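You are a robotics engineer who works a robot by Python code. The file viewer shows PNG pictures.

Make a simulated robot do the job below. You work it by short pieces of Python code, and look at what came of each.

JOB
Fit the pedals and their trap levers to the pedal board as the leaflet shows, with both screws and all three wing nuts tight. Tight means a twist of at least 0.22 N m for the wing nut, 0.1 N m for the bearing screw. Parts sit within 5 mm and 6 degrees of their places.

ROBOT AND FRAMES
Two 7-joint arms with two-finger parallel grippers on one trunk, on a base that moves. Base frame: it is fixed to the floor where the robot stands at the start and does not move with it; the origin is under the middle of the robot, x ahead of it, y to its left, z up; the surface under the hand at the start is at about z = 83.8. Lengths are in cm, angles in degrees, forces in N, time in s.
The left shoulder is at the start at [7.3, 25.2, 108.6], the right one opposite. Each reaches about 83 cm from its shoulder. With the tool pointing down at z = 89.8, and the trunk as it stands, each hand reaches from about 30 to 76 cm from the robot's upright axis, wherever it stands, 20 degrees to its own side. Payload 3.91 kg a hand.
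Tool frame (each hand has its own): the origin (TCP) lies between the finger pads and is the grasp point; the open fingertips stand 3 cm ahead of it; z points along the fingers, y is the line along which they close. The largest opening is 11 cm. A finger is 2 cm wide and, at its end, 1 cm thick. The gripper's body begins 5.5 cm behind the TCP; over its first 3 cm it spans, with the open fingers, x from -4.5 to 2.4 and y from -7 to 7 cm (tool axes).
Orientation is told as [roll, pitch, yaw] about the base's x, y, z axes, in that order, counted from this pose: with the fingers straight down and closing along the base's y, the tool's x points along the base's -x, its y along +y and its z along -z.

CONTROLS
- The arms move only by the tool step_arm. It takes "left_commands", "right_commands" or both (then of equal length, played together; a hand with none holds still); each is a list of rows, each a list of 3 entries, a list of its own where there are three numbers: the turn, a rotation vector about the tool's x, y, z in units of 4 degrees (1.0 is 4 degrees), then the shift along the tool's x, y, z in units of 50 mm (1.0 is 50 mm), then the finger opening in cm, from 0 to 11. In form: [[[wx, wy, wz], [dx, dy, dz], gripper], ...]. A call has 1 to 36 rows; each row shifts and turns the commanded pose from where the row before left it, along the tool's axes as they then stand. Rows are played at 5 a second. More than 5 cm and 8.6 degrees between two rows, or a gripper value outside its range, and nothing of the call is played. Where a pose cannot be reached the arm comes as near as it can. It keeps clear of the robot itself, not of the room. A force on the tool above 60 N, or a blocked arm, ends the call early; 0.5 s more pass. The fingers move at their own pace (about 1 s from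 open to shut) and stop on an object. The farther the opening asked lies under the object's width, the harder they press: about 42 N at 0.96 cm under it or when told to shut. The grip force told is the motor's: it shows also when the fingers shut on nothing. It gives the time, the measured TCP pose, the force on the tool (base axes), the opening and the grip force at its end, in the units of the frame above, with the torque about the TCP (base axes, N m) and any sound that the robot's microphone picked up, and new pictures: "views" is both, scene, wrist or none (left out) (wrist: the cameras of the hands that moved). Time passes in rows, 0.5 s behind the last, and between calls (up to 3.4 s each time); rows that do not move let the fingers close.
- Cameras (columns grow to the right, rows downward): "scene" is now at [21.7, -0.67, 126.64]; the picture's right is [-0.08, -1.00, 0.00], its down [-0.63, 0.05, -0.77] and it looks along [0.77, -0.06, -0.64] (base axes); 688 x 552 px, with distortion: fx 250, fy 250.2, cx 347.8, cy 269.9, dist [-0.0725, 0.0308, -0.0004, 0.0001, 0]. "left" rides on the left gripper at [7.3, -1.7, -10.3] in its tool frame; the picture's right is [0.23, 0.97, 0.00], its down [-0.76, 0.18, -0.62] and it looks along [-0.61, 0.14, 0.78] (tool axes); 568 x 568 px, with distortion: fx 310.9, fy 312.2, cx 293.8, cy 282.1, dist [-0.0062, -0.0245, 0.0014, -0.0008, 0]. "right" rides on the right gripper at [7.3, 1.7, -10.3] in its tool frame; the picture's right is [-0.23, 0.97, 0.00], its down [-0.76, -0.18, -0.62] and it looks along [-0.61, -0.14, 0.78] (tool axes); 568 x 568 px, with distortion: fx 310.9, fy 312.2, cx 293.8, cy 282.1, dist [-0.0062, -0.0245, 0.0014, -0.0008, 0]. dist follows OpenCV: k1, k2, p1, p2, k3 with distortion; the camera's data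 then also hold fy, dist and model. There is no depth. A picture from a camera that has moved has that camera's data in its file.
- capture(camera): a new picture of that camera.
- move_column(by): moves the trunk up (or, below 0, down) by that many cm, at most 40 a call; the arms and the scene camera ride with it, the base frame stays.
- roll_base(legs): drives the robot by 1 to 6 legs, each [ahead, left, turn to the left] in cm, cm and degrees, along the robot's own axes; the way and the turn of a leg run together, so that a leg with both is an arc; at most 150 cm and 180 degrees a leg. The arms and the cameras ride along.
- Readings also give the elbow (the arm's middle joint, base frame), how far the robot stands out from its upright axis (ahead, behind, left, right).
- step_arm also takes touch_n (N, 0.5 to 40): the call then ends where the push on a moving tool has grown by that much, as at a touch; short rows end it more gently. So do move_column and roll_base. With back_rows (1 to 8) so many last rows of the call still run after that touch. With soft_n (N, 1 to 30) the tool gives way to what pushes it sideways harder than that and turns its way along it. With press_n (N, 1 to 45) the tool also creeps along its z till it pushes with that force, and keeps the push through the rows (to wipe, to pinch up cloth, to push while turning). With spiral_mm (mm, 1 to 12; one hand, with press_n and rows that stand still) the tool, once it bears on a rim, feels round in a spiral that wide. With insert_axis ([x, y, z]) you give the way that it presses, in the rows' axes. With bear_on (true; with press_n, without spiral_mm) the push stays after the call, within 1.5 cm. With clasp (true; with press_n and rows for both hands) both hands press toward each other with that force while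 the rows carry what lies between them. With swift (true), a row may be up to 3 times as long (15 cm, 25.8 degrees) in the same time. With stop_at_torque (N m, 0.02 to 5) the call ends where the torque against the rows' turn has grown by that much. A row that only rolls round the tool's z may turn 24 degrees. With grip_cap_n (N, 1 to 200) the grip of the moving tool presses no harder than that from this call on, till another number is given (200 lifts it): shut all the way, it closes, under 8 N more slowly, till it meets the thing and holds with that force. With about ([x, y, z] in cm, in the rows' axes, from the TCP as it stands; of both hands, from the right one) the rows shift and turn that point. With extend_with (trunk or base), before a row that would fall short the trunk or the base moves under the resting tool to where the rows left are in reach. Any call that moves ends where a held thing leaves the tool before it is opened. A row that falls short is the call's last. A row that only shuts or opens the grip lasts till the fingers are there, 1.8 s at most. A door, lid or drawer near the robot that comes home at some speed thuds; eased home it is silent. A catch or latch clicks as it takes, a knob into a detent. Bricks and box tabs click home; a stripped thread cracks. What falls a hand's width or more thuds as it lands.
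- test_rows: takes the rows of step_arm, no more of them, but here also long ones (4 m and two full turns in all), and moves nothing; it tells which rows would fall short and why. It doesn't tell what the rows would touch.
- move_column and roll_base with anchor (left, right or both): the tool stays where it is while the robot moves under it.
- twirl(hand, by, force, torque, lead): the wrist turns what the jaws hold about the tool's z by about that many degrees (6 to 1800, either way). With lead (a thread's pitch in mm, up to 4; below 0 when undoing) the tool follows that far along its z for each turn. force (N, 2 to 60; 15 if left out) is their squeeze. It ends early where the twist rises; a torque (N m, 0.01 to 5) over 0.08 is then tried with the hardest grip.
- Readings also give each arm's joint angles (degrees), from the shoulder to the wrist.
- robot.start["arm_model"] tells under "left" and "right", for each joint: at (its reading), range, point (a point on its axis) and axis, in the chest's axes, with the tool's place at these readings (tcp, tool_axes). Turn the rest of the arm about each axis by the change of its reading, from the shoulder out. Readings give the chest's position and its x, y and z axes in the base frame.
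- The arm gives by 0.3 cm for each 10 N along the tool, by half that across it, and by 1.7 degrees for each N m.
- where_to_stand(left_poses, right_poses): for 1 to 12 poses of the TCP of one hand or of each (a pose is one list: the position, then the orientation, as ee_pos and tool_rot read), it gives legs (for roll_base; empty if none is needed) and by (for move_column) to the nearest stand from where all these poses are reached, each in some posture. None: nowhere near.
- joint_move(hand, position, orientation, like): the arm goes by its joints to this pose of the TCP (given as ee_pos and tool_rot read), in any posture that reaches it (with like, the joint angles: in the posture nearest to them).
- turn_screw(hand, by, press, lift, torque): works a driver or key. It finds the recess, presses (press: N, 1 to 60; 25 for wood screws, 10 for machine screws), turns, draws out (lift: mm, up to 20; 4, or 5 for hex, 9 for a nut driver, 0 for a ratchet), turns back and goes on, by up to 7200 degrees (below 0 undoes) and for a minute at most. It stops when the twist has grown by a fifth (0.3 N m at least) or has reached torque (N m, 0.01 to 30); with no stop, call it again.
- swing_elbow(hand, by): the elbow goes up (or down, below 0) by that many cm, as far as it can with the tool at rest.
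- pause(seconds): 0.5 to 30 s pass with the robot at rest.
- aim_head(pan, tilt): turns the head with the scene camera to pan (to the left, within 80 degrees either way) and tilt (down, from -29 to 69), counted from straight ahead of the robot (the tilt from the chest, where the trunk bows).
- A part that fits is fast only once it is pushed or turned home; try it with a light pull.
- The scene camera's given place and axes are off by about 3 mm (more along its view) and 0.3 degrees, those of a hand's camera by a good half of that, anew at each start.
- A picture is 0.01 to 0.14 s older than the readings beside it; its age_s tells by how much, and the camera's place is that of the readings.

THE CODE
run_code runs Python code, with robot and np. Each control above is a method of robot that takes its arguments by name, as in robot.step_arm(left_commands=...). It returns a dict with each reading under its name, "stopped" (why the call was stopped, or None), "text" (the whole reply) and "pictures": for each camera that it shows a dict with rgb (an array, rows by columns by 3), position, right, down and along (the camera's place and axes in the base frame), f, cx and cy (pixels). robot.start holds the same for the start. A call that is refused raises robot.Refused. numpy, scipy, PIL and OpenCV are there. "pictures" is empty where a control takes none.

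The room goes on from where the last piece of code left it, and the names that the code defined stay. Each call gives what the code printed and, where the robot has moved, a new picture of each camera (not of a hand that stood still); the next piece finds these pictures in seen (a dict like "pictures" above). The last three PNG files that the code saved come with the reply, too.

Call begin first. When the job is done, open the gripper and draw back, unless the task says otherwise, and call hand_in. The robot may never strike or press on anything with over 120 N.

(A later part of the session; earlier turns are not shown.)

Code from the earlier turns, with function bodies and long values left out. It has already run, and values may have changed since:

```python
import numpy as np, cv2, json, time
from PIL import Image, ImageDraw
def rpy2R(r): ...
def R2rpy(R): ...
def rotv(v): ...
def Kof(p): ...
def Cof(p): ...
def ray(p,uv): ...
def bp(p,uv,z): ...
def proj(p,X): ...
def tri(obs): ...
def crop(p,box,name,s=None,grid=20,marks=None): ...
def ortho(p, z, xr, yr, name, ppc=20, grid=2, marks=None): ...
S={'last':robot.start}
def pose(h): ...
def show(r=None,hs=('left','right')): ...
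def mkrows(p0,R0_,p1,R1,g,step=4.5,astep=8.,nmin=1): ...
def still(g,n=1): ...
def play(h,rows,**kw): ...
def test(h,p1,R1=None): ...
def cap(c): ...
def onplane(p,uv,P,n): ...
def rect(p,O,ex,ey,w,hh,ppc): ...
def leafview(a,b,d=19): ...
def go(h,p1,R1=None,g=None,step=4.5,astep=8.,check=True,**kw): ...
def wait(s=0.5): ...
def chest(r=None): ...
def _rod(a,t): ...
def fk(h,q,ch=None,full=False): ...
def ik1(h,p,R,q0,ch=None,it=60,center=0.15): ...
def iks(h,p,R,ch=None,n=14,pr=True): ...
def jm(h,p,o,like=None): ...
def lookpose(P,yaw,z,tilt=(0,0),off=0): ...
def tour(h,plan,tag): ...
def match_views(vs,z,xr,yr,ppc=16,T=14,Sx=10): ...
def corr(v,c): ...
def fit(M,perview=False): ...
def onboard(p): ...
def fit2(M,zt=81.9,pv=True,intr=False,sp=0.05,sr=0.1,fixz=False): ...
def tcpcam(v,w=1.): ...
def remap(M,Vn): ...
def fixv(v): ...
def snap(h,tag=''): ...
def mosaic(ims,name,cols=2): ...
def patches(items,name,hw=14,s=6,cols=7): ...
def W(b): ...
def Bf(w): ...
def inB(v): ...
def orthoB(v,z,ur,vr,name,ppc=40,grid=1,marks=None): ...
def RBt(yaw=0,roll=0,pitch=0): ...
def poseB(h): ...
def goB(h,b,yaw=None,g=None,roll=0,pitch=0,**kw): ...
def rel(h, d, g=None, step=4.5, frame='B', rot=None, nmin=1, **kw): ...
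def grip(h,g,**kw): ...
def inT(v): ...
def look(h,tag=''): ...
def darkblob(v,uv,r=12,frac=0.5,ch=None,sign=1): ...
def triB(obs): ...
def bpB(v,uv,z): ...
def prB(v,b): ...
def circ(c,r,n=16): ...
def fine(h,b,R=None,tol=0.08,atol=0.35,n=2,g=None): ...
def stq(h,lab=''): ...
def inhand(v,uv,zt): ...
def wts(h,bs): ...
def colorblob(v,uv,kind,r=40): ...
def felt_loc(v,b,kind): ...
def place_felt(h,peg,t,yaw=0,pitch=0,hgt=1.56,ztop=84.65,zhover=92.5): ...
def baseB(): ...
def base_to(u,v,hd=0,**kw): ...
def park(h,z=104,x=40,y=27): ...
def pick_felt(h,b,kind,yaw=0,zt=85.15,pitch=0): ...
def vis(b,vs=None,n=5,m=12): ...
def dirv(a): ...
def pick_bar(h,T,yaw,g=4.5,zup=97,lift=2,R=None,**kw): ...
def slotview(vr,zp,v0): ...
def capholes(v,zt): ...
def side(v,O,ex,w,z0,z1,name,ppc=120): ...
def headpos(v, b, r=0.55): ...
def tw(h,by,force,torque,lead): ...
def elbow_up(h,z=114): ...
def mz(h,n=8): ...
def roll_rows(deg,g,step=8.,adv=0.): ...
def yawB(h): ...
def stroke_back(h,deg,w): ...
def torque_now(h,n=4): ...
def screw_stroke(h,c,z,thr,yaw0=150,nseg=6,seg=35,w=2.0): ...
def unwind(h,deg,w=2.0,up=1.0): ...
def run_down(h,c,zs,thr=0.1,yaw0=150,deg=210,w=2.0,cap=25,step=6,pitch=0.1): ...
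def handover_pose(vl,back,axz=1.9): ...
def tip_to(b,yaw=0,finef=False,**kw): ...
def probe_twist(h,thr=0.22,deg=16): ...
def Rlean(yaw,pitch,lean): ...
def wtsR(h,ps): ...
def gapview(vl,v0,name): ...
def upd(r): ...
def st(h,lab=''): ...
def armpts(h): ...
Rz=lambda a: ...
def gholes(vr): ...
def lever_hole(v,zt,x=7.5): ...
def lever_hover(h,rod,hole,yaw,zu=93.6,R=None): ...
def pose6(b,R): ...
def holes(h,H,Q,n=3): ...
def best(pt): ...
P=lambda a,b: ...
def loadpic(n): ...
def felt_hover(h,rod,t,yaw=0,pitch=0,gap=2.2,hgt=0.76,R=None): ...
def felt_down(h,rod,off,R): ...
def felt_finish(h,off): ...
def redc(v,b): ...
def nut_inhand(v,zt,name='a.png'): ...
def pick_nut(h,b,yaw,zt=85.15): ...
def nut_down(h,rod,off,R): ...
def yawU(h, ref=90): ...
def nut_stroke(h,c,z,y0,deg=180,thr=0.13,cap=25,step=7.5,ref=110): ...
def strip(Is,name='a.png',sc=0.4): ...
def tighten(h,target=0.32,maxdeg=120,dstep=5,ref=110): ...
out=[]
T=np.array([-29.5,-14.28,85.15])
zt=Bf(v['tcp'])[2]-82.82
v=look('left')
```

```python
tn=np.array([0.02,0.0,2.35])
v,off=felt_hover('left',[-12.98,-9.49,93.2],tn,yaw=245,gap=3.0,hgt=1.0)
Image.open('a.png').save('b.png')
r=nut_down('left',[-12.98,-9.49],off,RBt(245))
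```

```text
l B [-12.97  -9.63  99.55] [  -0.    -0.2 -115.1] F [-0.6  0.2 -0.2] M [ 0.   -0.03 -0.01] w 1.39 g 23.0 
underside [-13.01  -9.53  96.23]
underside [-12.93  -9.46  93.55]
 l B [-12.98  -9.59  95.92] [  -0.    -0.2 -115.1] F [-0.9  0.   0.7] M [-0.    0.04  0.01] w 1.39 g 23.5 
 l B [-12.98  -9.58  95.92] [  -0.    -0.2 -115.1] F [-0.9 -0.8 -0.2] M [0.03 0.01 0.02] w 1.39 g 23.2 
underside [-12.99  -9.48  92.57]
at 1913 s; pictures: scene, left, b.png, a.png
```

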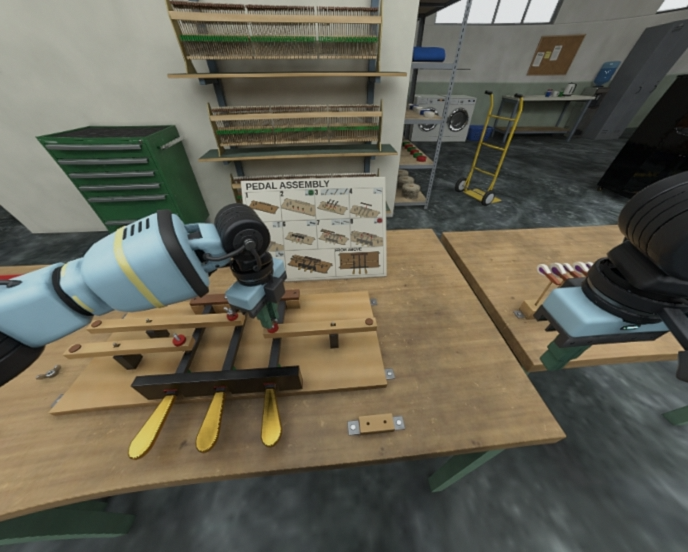

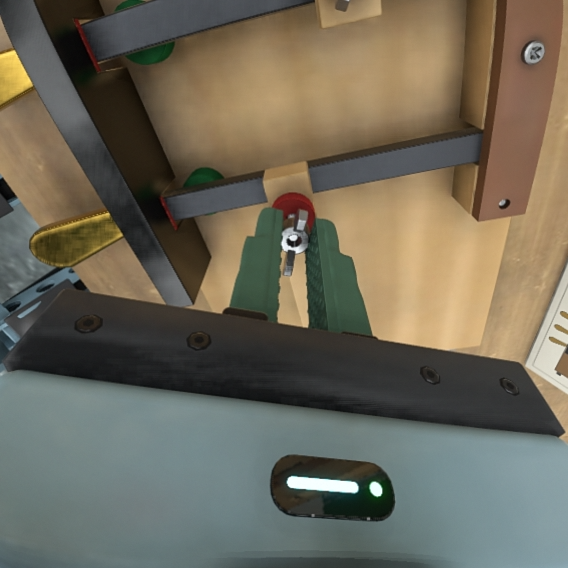

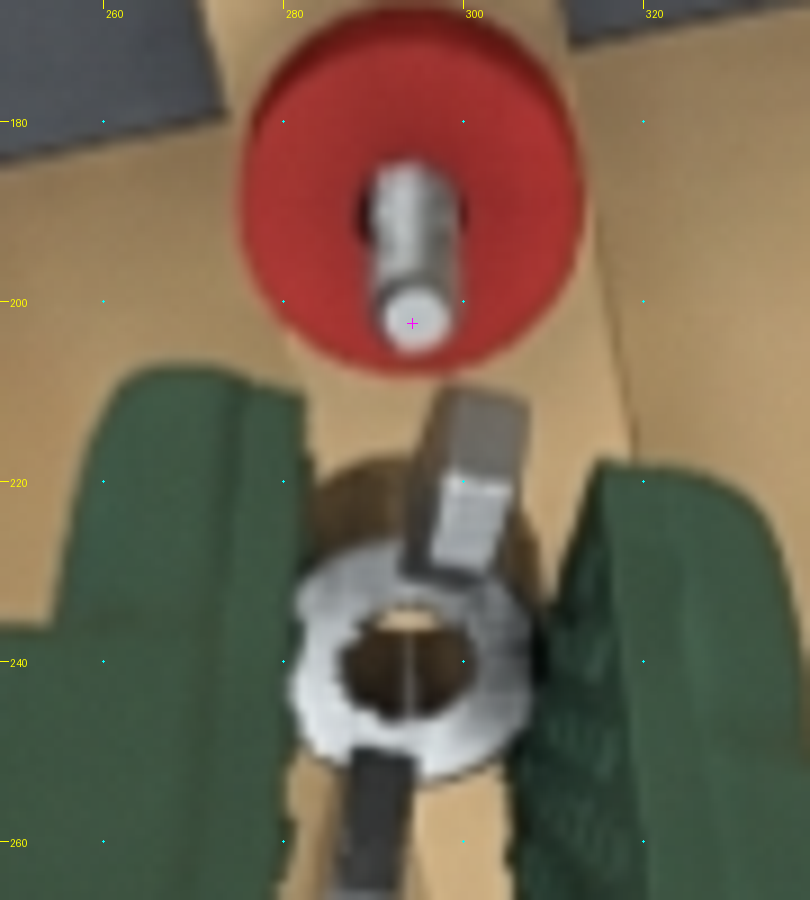

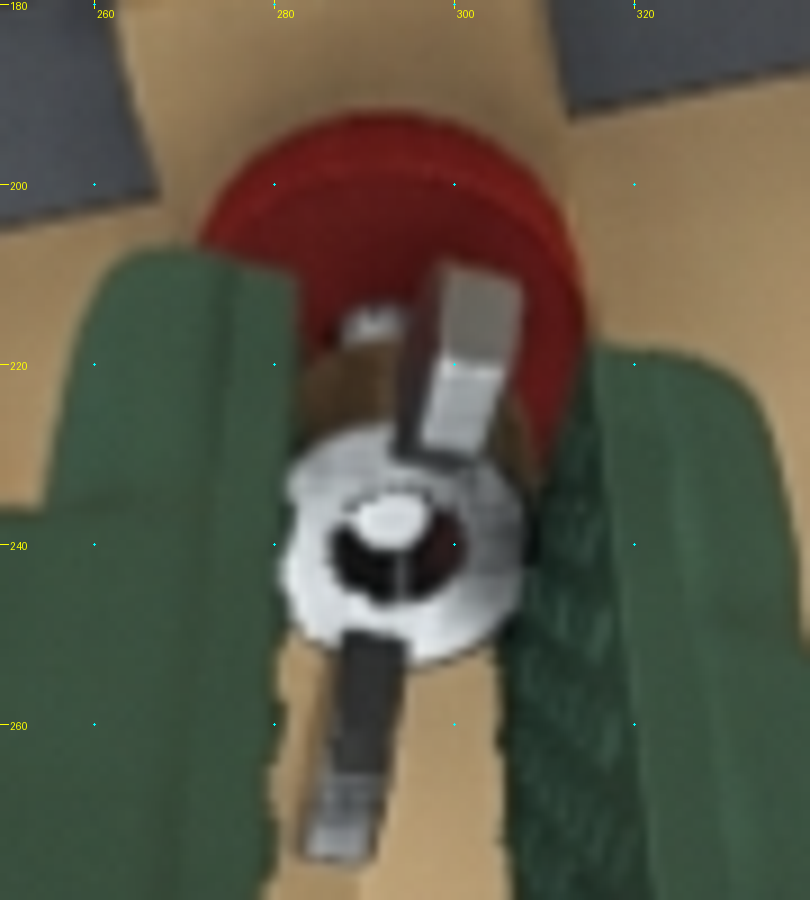

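```python
def nut_start(h,deg=215):
    r=rel(h,[0,0,-1.0],step=0.08,touch_n=3);st(h)
    r=play(h,roll_rows(deg,0,step=6.2),press_n=5,stop_at_torque=0.15);st(h)
    v=look(h);print('   underside',Bf(v['tcp']+v['R']@[0.02,0,3.35]))
    r=rel(h,[0,0,0.35],step=0.05,touch_n=9)
    play(h,still(0,4));st(h,'held');print(S['last'][h+'_mean force'])
    rel(h,[0,0,-0.12],step=0.05);v=look(h);nut_inhand(v,2.35)
nut_start('left')
```

```text
STOP stopped in row 13 (left hand): the force on the tool changed by as much as was asked; the commanded pose now lies on the row's line, as far along as the tool got
 l B [-12.91  -9.55  95.26] [   0.    -0.1 -115.1] F [-0.1  0.8  0.1] M [0.05 0.02 0.01] w 1.39 g 23.5 
 l B [-13.03  -9.68  95.1 ] [ 0.1  0.  30.3] F [-2.9  0.7  3.8] M [-0.01 -0.01  0.05] w 1.39 g 23.3 
   underside [-13.04  -9.66  91.73]
held l B [-13.02  -9.69  95.11] [ 0.1  0.  30.3] F [-1.2 -0.  -3.2] M [-0.01  0.05  0.  ] w 1.39 g 23.1 
[-0.44, -0.37, -3.0]
at 1928 s; pictures: scene, left, a.png
```

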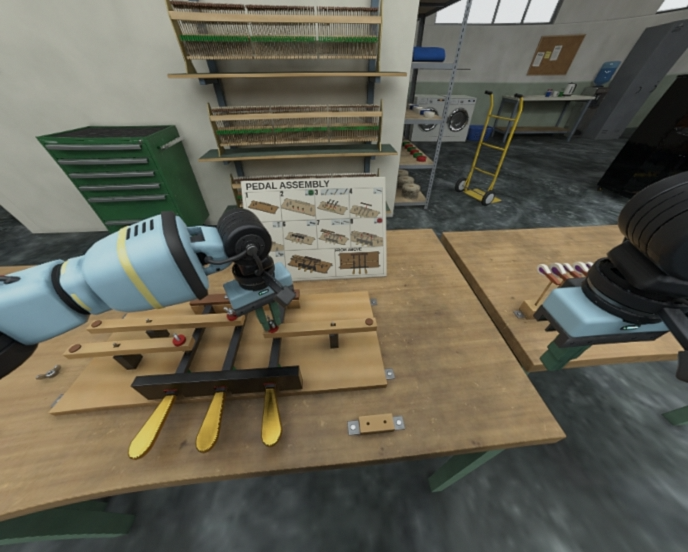

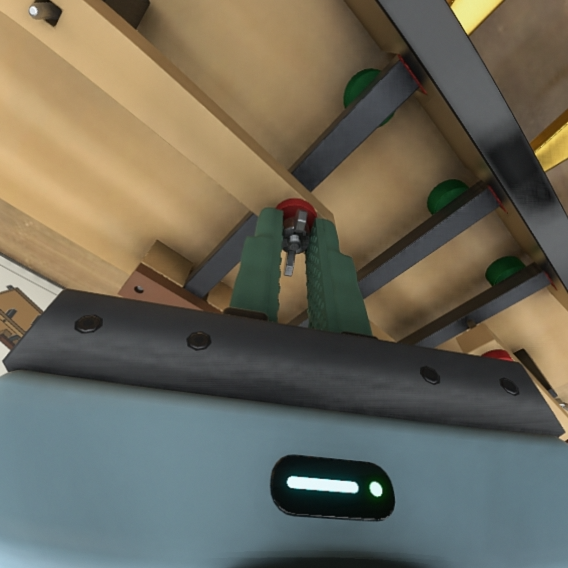

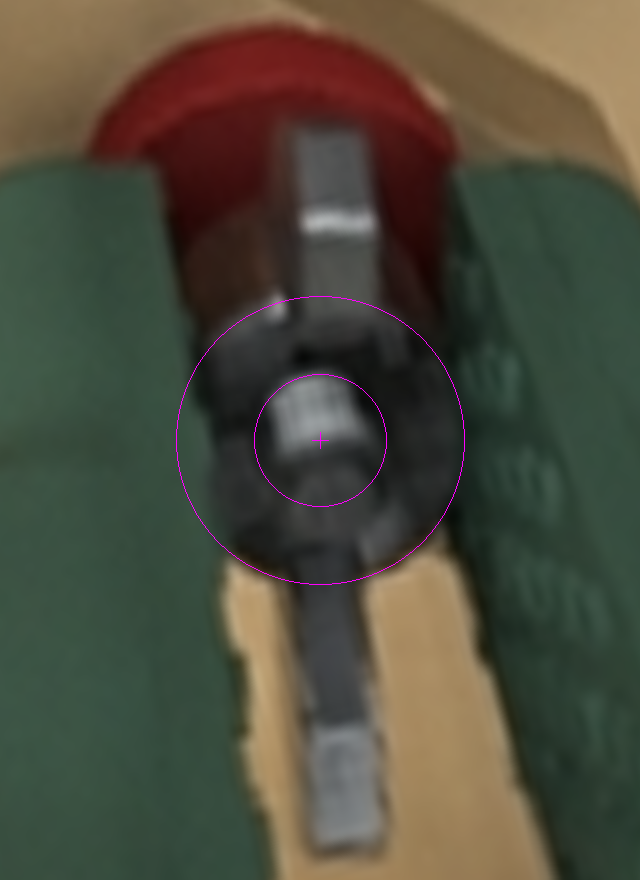

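```python
cR=[-12.98,-9.52];Is=[];y0=210.5;z=95.15
for k in range(10):
    r,I=nut_stroke('left',cR,max(z,94.72),y0);Is.append(I);z-=0.05;y0+=1.2
    if r['stopped'] or r['left_grip_width']<1.34:break
strip(Is,sc=0.4)
```

```text
z 95.13 from 211 turned 180 w 1.45 1.45 F0 [ 0.  -0.2  0.4] F [ 0.3 -0.9 -0.5] Mz -0.01 elbow 113.24
z 95.00 from 212 turned 180 w 1.41 1.41 F0 [-0.3 -0.7  0.6] F [-1.6 -0.6 -1.9] Mz 0.02 elbow 113.37
z 95.05 from 213 turned 180 w 1.39 1.39 F0 [-0.2 -0.8  0.7] F [ 1.4  0.1 -1.3] Mz -0.01 elbow 113.27
z 94.97 from 214 turned 180 w 1.38 1.38 F0 [-0.2  0.9  1.2] F [0.2 0.  1.1] Mz 0.02 elbow 113.53
z 94.95 from 215 turned 180 w 1.41 1.41 F0 [ 0.1 -0.2  0.3] F [ 3.8 -0.9  0.9] Mz 0.05 elbow 113.69
z 95.03 from 216 turned 180 w 1.39 1.38 F0 [ 0.2 -1.3 -0.3] F [ 0.4 -1.2 -1.2] Mz 0.04 elbow 113.92
STOP stopped in row 21 (left hand): the torque grew by the amount asked; the commanded pose is now the measured one
z 94.87 from 218 turned 143 w 1.39 1.3 F0 [ 0.4 -0.6 -0.4] F [ 0.6  0.9 -0.5] Mz -0.04 elbow 112.94
at 2029 s; pictures: scene, left, a.png
```

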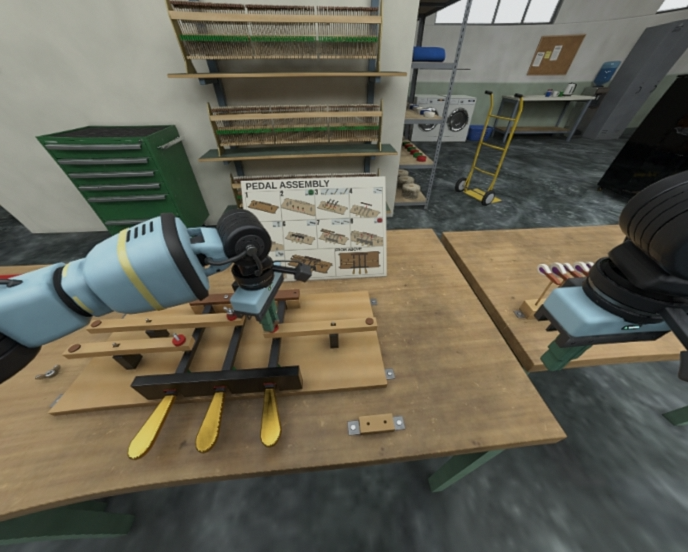

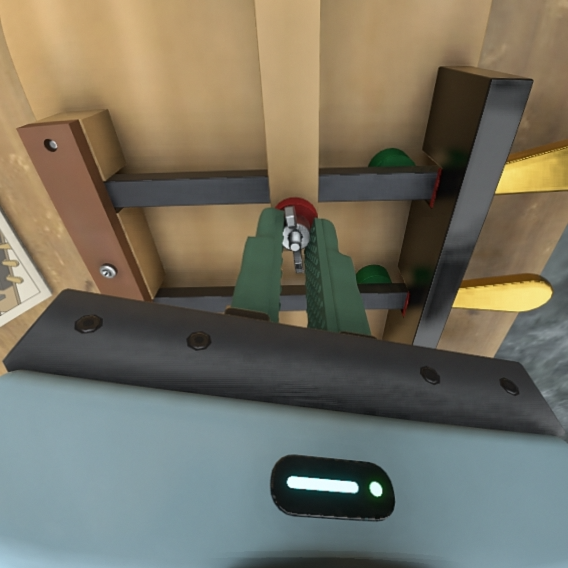

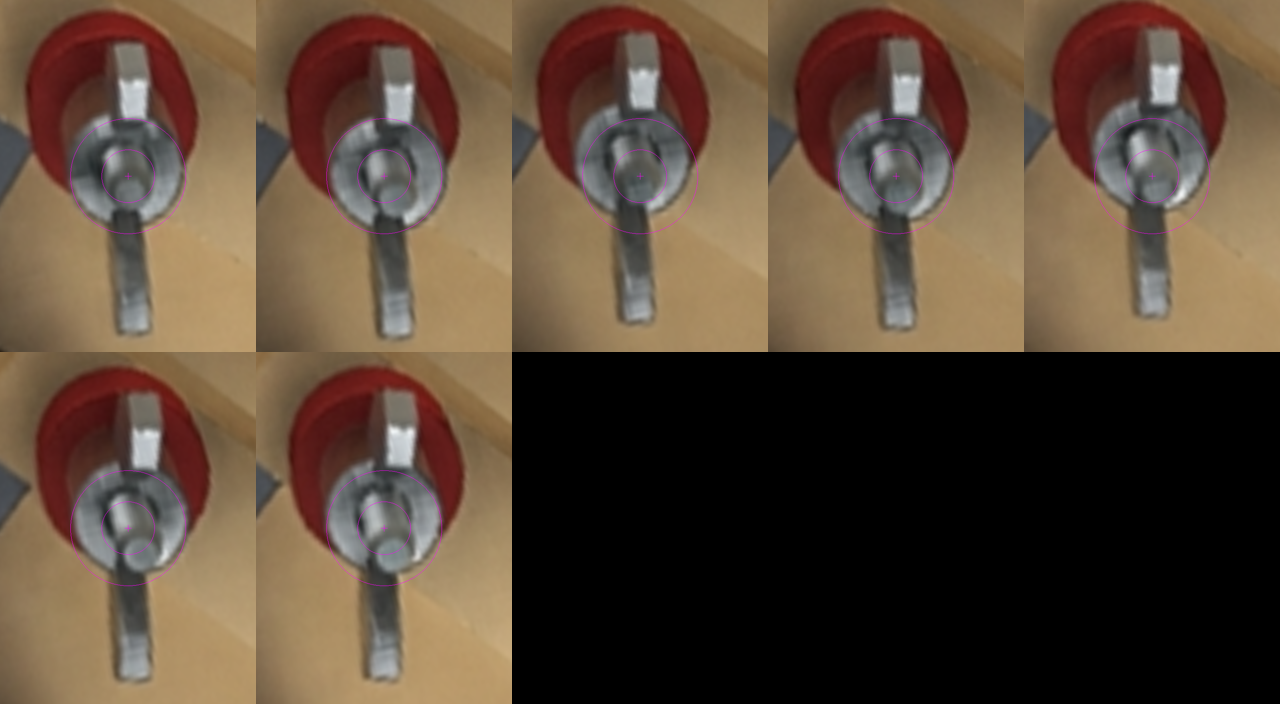

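```python
def regrip(h,c,z,y0,ref=140):
    grip(h,4.8);back=y0-yawU(h,ref);rel(h,[0,0,0.1])
    if abs(back)>2: play(h,roll_rows(-back,4.8,step=15))
    elbow_up(h,112)
    v=fine(h,[c[0],c[1],z],RBt(y0),tol=0.08,n=3);nut_inhand(v,2.35,'b.png')
def tighten2(h,target=0.345,maxdeg=200,dstep=5,ref=140):
    grip(h,0,grip_cap_n=200);play(h,still(0,3));y0=yawU(h,ref);st(h,'gripped')
    out=[];ms=[]
    for k in range(int(maxdeg/dstep)):
        r=play(h,roll_rows(dstep,0,step=dstep/3),stop_at_torque=0.36)
        m=r[h+'_moment'][2];ms.append(m);out.append((round(y0-yawU(h,ref)),m))
        if (len(ms)>=3 and np.mean(ms[-3:])>=target) or m>0.43 or r['stopped']:break
    print(out);st(h)
    v=look(h);st(h);nut_inhand(v,2.35)
regrip('left',cR,94.78,258)
tighten2('left')
```

```text
gripped l B [-12.93  -9.45  94.82] [  -0.1    0.  -101.8] F [ 1.5 -0.2  0.3] M [-0.05 -0.01  0.03] w 1.31 g 41.3 
[(5, 0.09), (10, 0.13), (15, 0.1), (20, 0.16), (25, 0.15), (30, 0.19), (35, 0.13), (40, 0.12), (45, 0.23), (50, 0.15), (55, 0.17), (60, 0.23), (65, 0.17), (70, 0.18), (75, 0.19), (80, 0.16), (85, 0.24), (90, 0.22), (95, 0.17), (100, 0.25), (105, 0.33), (110, 0.3), (115, 0.29), (120, 0.29), (125, 0.32), (129, 0.28), (134, 0.3), (139, 0.38), (144, 0.43)]
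 l B [-12.9   -9.45  94.8 ] [ -0.1   0.3 114.1] F [2.5 1.9 0.1] M [0.02 0.03 0.43] w 1.31 g 42.0 
 l B [-12.92  -9.45  94.81] [ -0.2   0.2 113.2] F [ 2.7 -0.3  0.4] M [0.04 0.02 0.21] w 1.31 g 42.2
at 2062 s; pictures: scene, left, b.png, a.png
```

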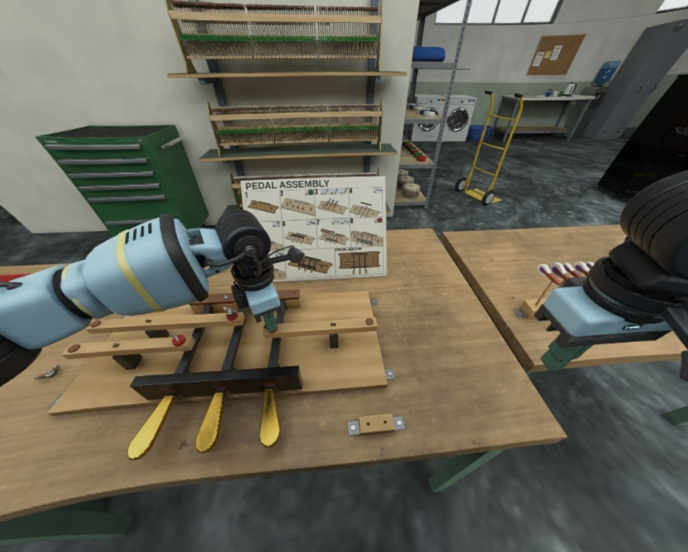

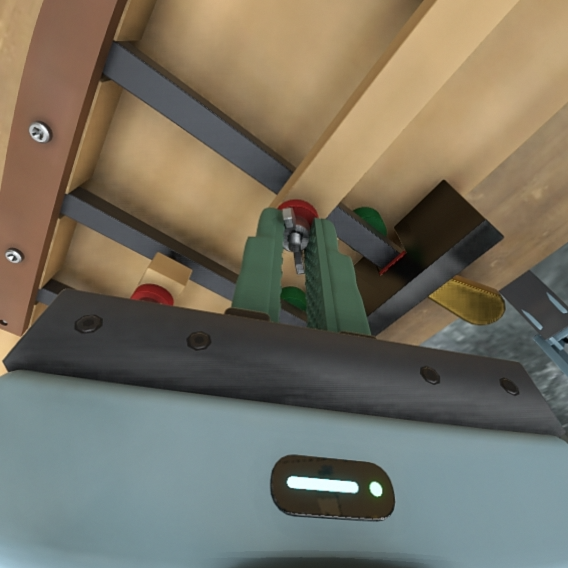

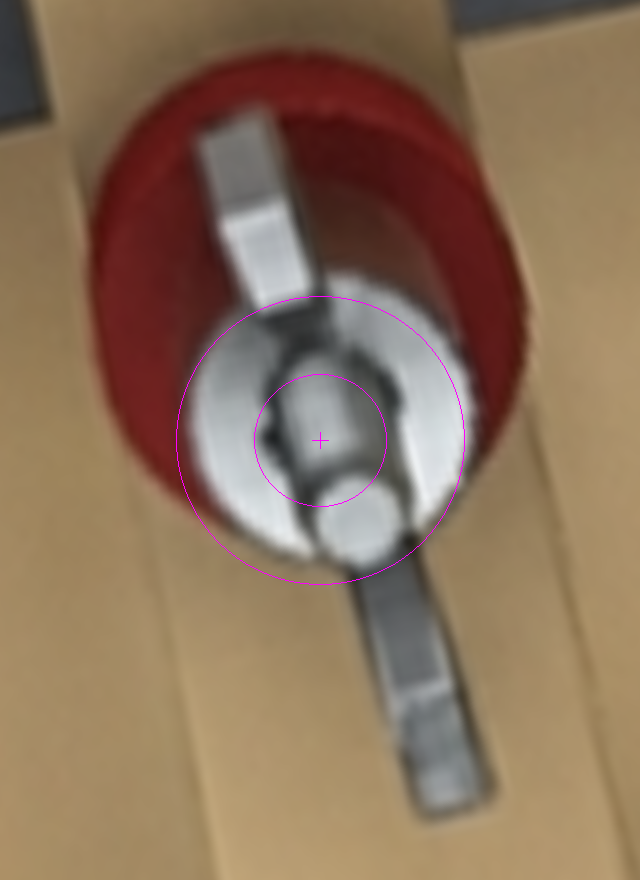

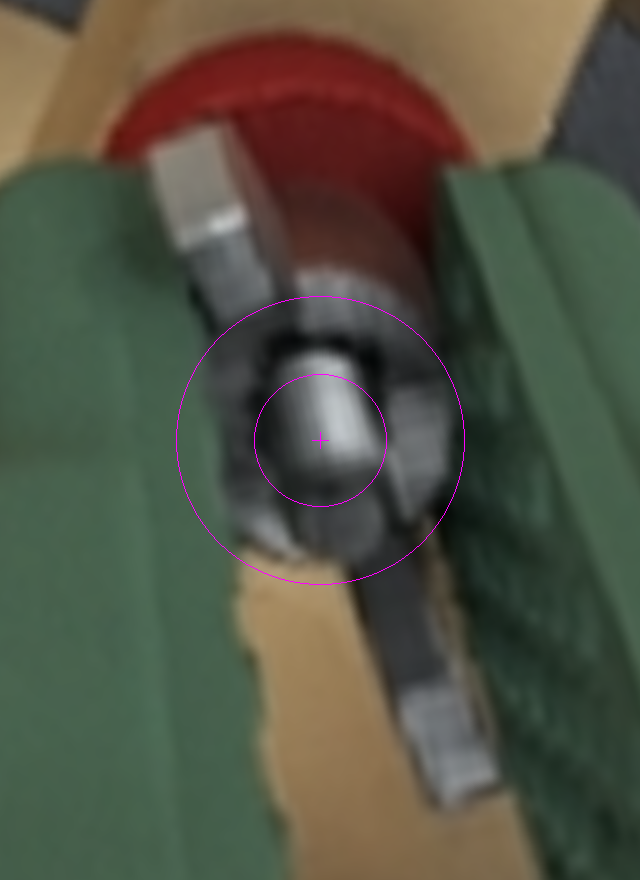

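```python
grip('left',4.8);rel('left',[0,0,9],step=1.5)
goB('left',[-18,0,104],90,g=3.0)
base_to(-66,6,0)
goB('left',[-15.5,45.5,103],90)
goB('left',[-15.5,45.5,93],90,step=2.5)
v=look('left');orthoB(v,82.83,(-17.5,-11.5),(36,43),'b.png',ppc=130)
```

```text
base [-65.8    5.86   0.07] None ['stops so far: 1']
at 2072 s; pictures: scene, right, left, b.png
```

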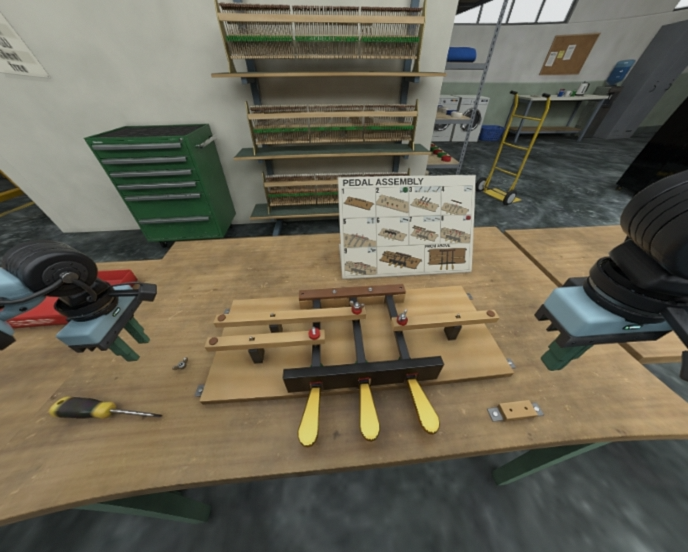

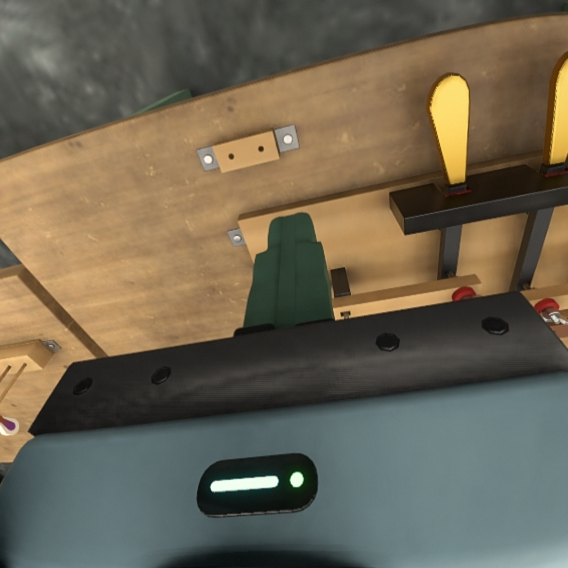

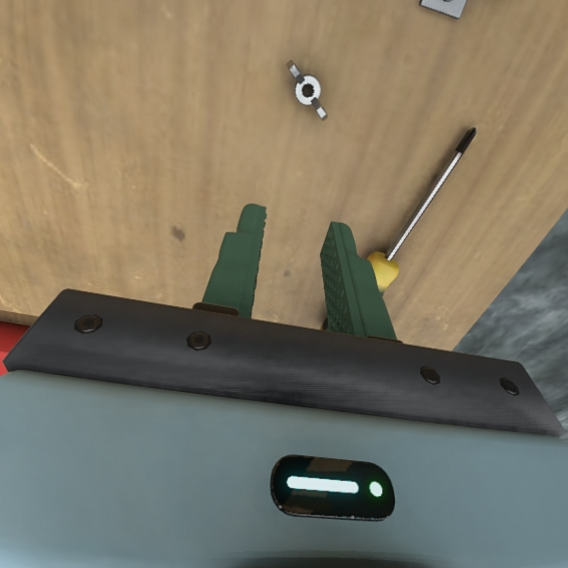

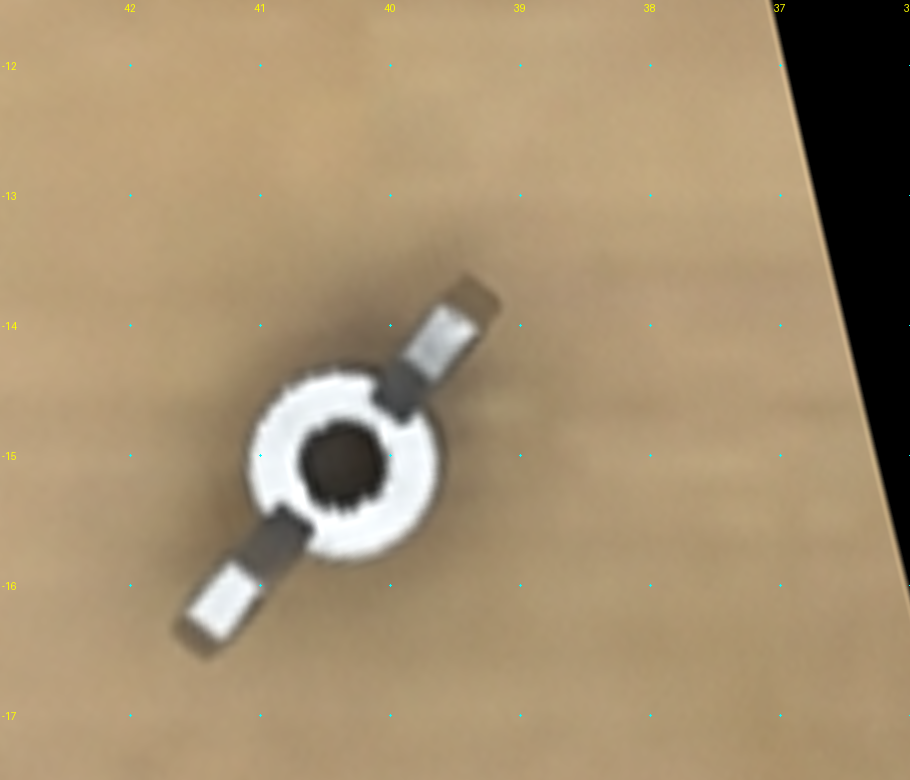

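```python
goB('left',[-15.06,40.35,94],140,step=2.5)
zt=pick_nut('left',[-15.06,40.33],140);print(zt)
rel('left',[0,1.5,5],step=1.5);goB('left',[-15,40,103],140,step=3)
```

```text
tcp [-15.11  40.43  85.03] [-15.06  40.33  85.15]
 l B [-15.09  40.44  85.11] [ -0.3   0.  140.2] F [-0.9 -0.1  0. ] M [-0.    0.01  0.02] w 3.01 g 0.0 
grip l B [-15.06  40.45  85.11] [  0.2   0.3 140.6] F [0.9 0.3 0.7] M [ 0.01  0.01 -0.02] w 1.39 g 23.4 
lift l B [-15.11  40.55  86.53] [  0.2   0.3 140.6] F [ 0.4  0.6 -0.3] M [ 0.   -0.02 -0.01] w 1.39 g 23.3 
2.1580528287515364
at 2084 s; pictures: scene, left, a.png
```

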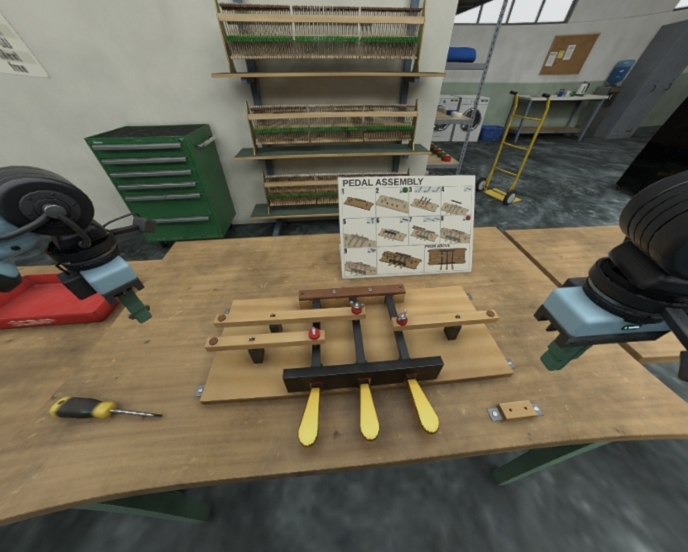

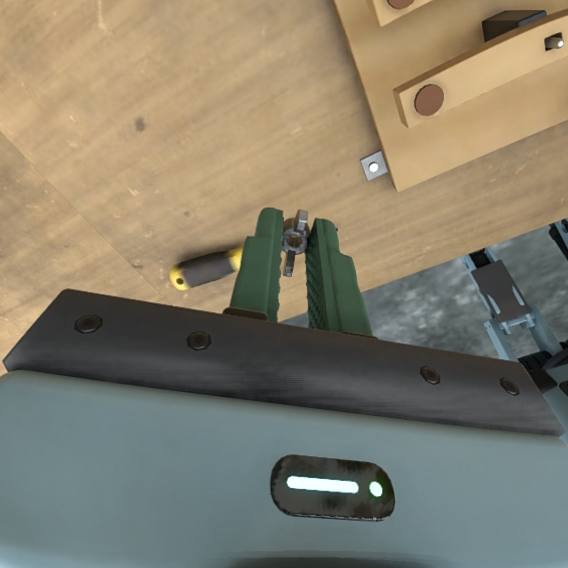

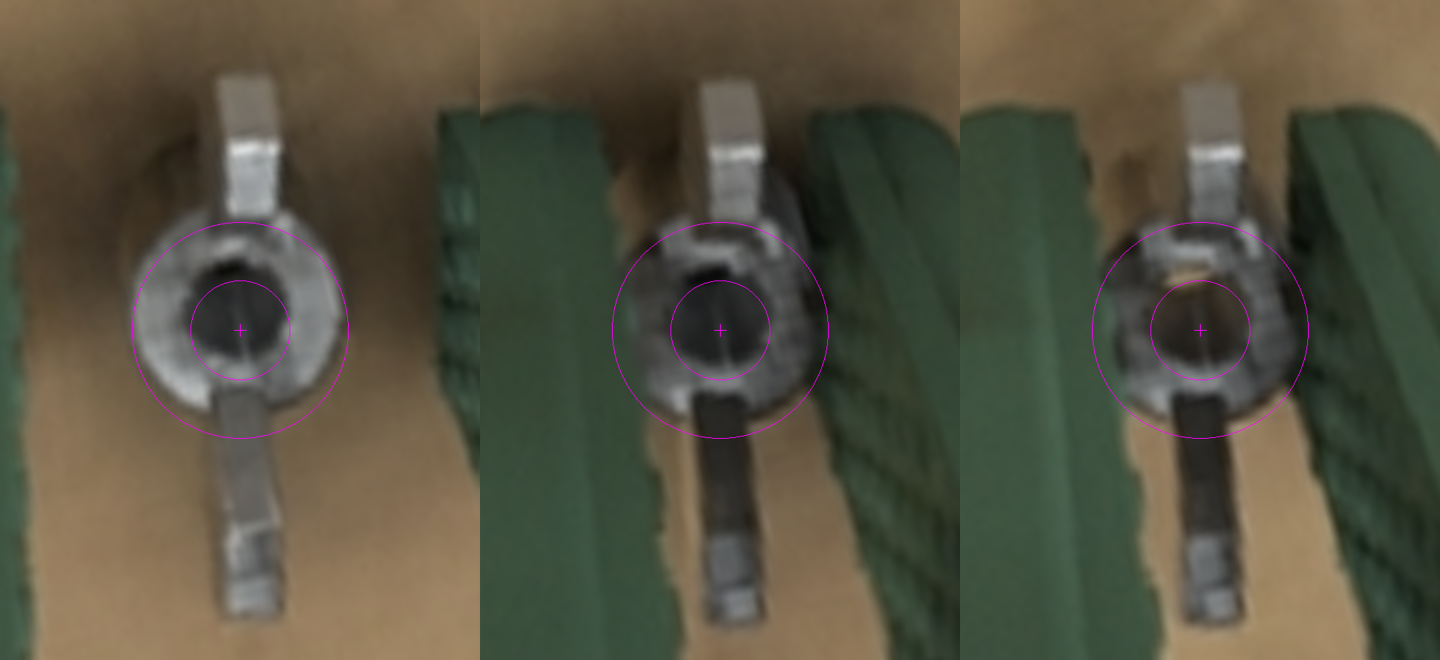

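```python
goB('left',[-17,25,103],140)
base_to(-68,-4,0)
goB('left',[-15,9.5,102],170);goB('left',[-15,9.5,101],245)
print(S['last']['left_joint angles'],robot.test_rows(left_commands=roll_rows(215,0,step=10))['text'])
tn=np.array([0.03,-0.01,2.3])
v,off=felt_hover('left',[-14.98,9.51,93.2],tn,yaw=245,gap=3.0,hgt=1.0)
Image.open('a.png').save('b.png')
r=nut_down('left',[-14.98,9.51],off,RBt(245))
```

```text
base [-67.81  -3.64  -0.63] None ['stops so far: 1']
[108.9, 29.1, -76.7, 92.3, -94.0, 100.8, 127.0] every row is in reach
 l B [-15.01   9.43  99.38] [  -0.1    0.  -115.1] F [-0.2  1.1  0.5] M [ 0.01  0.01 -0.02] w 1.39 g 23.4 
underside [-15.     9.46  96.08]
underside [-14.99   9.55  93.5 ]
 l B [-14.95   9.57  95.69] [  -0.2    0.  -115. ] F [0.4 0.1 0.7] M [ 0.05 -0.01  0.  ] w 1.39 g 23.3 
 l B [-14.95   9.57  95.7 ] [  -0.2    0.  -115.1] F [ 0.6 -0.3  0.3] M [-0.01 -0.04  0.  ] w 1.39 g 22.9 
underside [-14.98   9.7   92.43]
at 2105 s; pictures: scene, right, left, b.png, a.png
```

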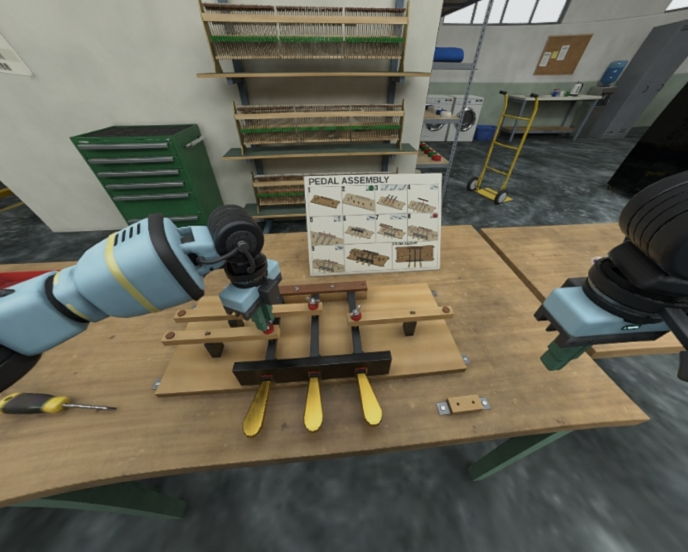

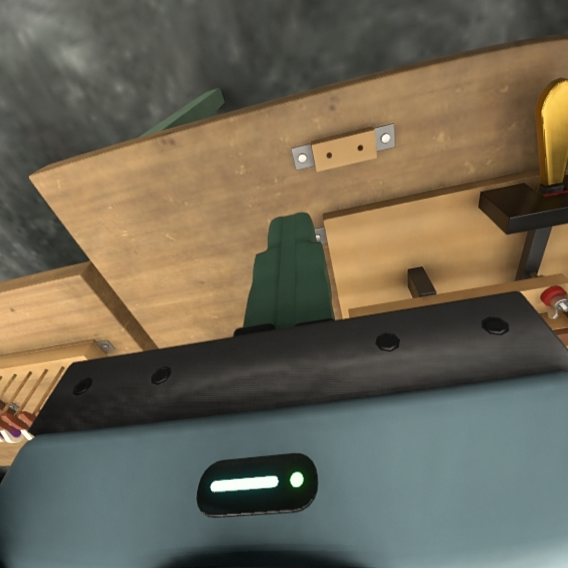

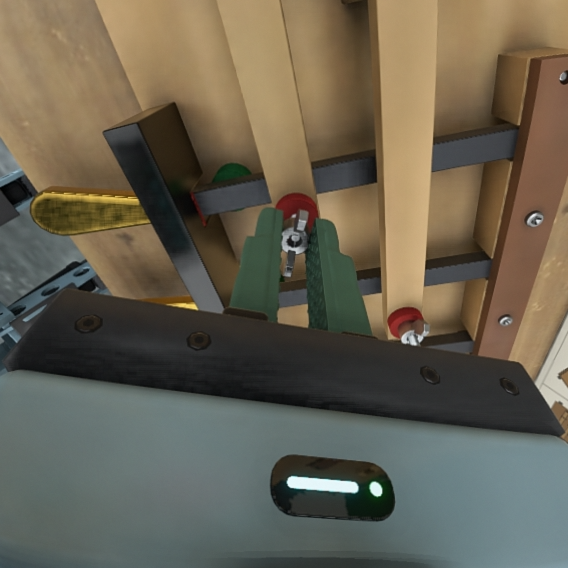

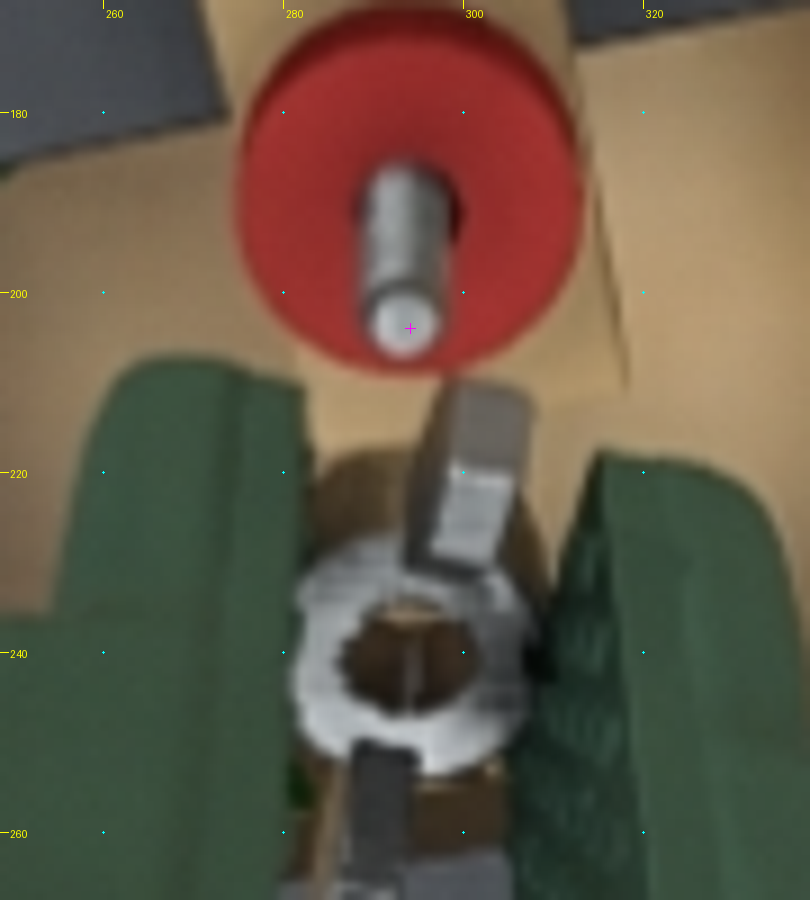

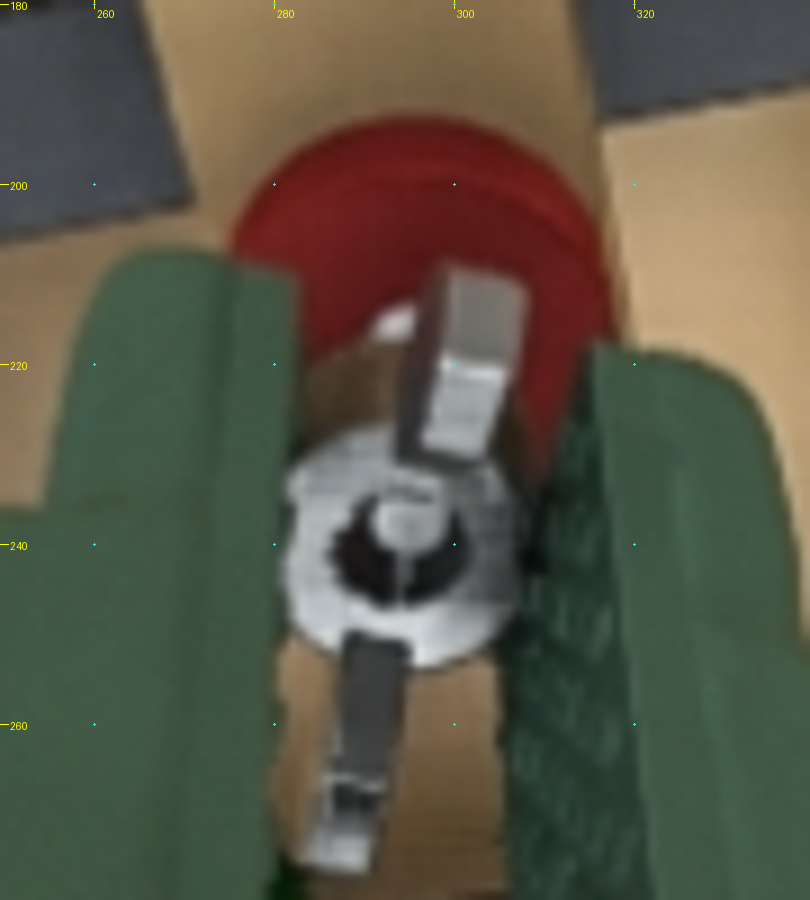

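```python
rel('left',[0,-0.08,0])
nut_start('left')
```

```text
STOP stopped in row 13 (left hand): the force on the tool changed by as much as was asked; the commanded pose now lies on the row's line, as far along as the tool got
 l B [-14.92   9.39  95.06] [  -0.1   -0.1 -115.1] F [0.4 0.6 0. ] M [ 0.   -0.01 -0.01] w 1.39 g 22.9 
 l B [-14.94   9.4   94.98] [ 0.2 -0.3 30.2] F [1.1 1.  5. ] M [0.04 0.01 0.04] w 1.39 g 23.5 
   underside [-15.04   9.4   91.62]
held l B [-14.94   9.41  94.99] [ 0.2 -0.2 30.2] F [ 0.3 -0.3 -3.2] M [ 0.    0.06 -0.03] w 1.39 g 23.3 
[0.21, -0.1, -2.78]
at 2120 s; pictures: scene, left, a.png
```

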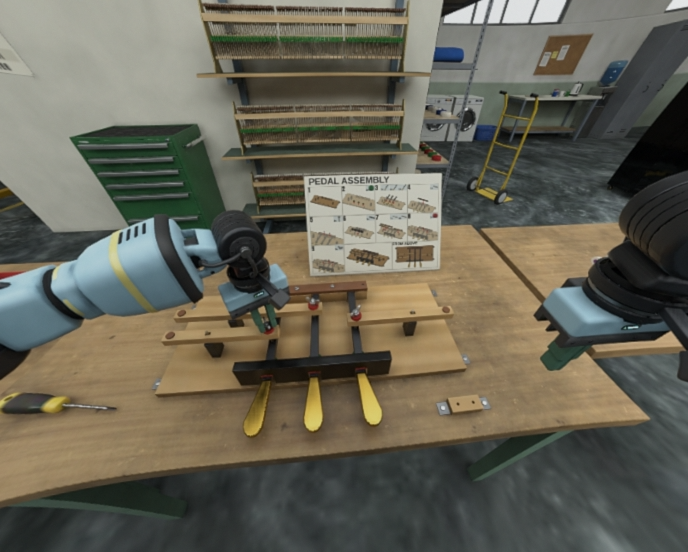

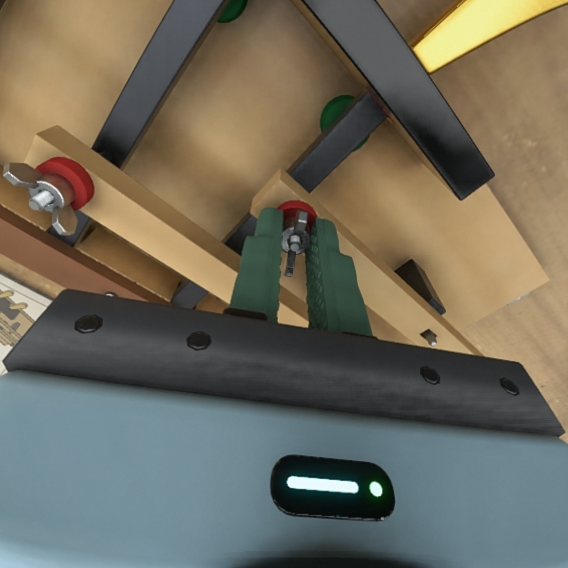

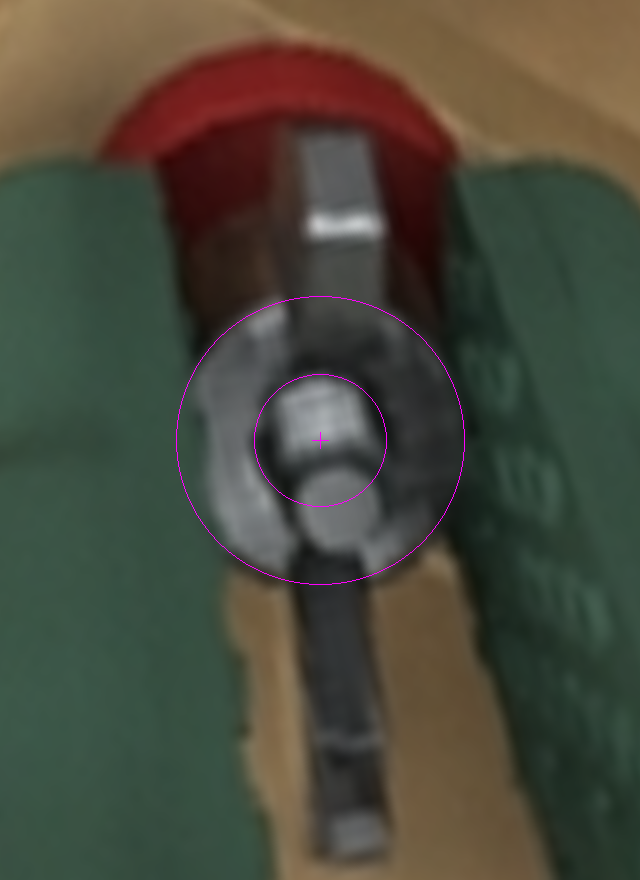

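```python
cL=[-14.99,9.5];Is=[];y0=210.2;z=95.1
for k in range(10):
    r,I=nut_stroke('left',cL,max(z,94.75),y0);Is.append(I);z-=0.05;y0+=0.8
    if r['stopped'] or r['left_grip_width']<1.34:break
strip(Is,sc=0.4);v=look('left');nut_inhand(v,2.35,'b.png');st('left')
```

```text
z 95.08 from 210 turned 180 w 1.41 1.41 F0 [0.  0.8 0.2] F [-0.1  0.8  1. ] Mz 0.05 elbow 112.92
z 95.07 from 211 turned 180 w 1.39 1.39 F0 [0.9 0.4 0. ] F [ 0.6 -0.3 -0.6] Mz 0.01 elbow 113.22
z 95.05 from 212 turned 180 w 1.38 1.37 F0 [ 0.3 -0.3  0.1] F [ 3.4  0.7 -0.3] Mz 0.06 elbow 113.08
z 94.93 from 213 turned 180 w 1.38 1.37 F0 [ 0.4 -0.5  0.4] F [-1.8  0.1  0.2] Mz 0.01 elbow 113.18
z 94.87 from 213 turned 180 w 1.39 1.38 F0 [ 0.7  0.6 -0.7] F [0.1 0.  0.2] Mz 0.04 elbow 113.29
z 94.79 from 214 turned 180 w 1.42 1.41 F0 [ 0.3 -0.3 -0.6] F [-1.3 -0.   0.4] Mz -0.08 elbow 113.16
STOP stopped in row 19 (left hand): the torque grew by the amount asked; the commanded pose is now the measured one
z 94.72 from 215 turned 137 w 1.38 1.31 F0 [-0.8 -0.3  0.6] F [-0.3  0.3 -0.3] Mz -0.06 elbow 112.69
 l B [-14.98   9.53  94.74] [-0.1  0.  77.7] F [ 0.7 -0.1  0.5] M [-0.04 -0.   -0.03] w 1.31 g 24.4
at 2215 s; pictures: scene, left, a.png, b.png
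```

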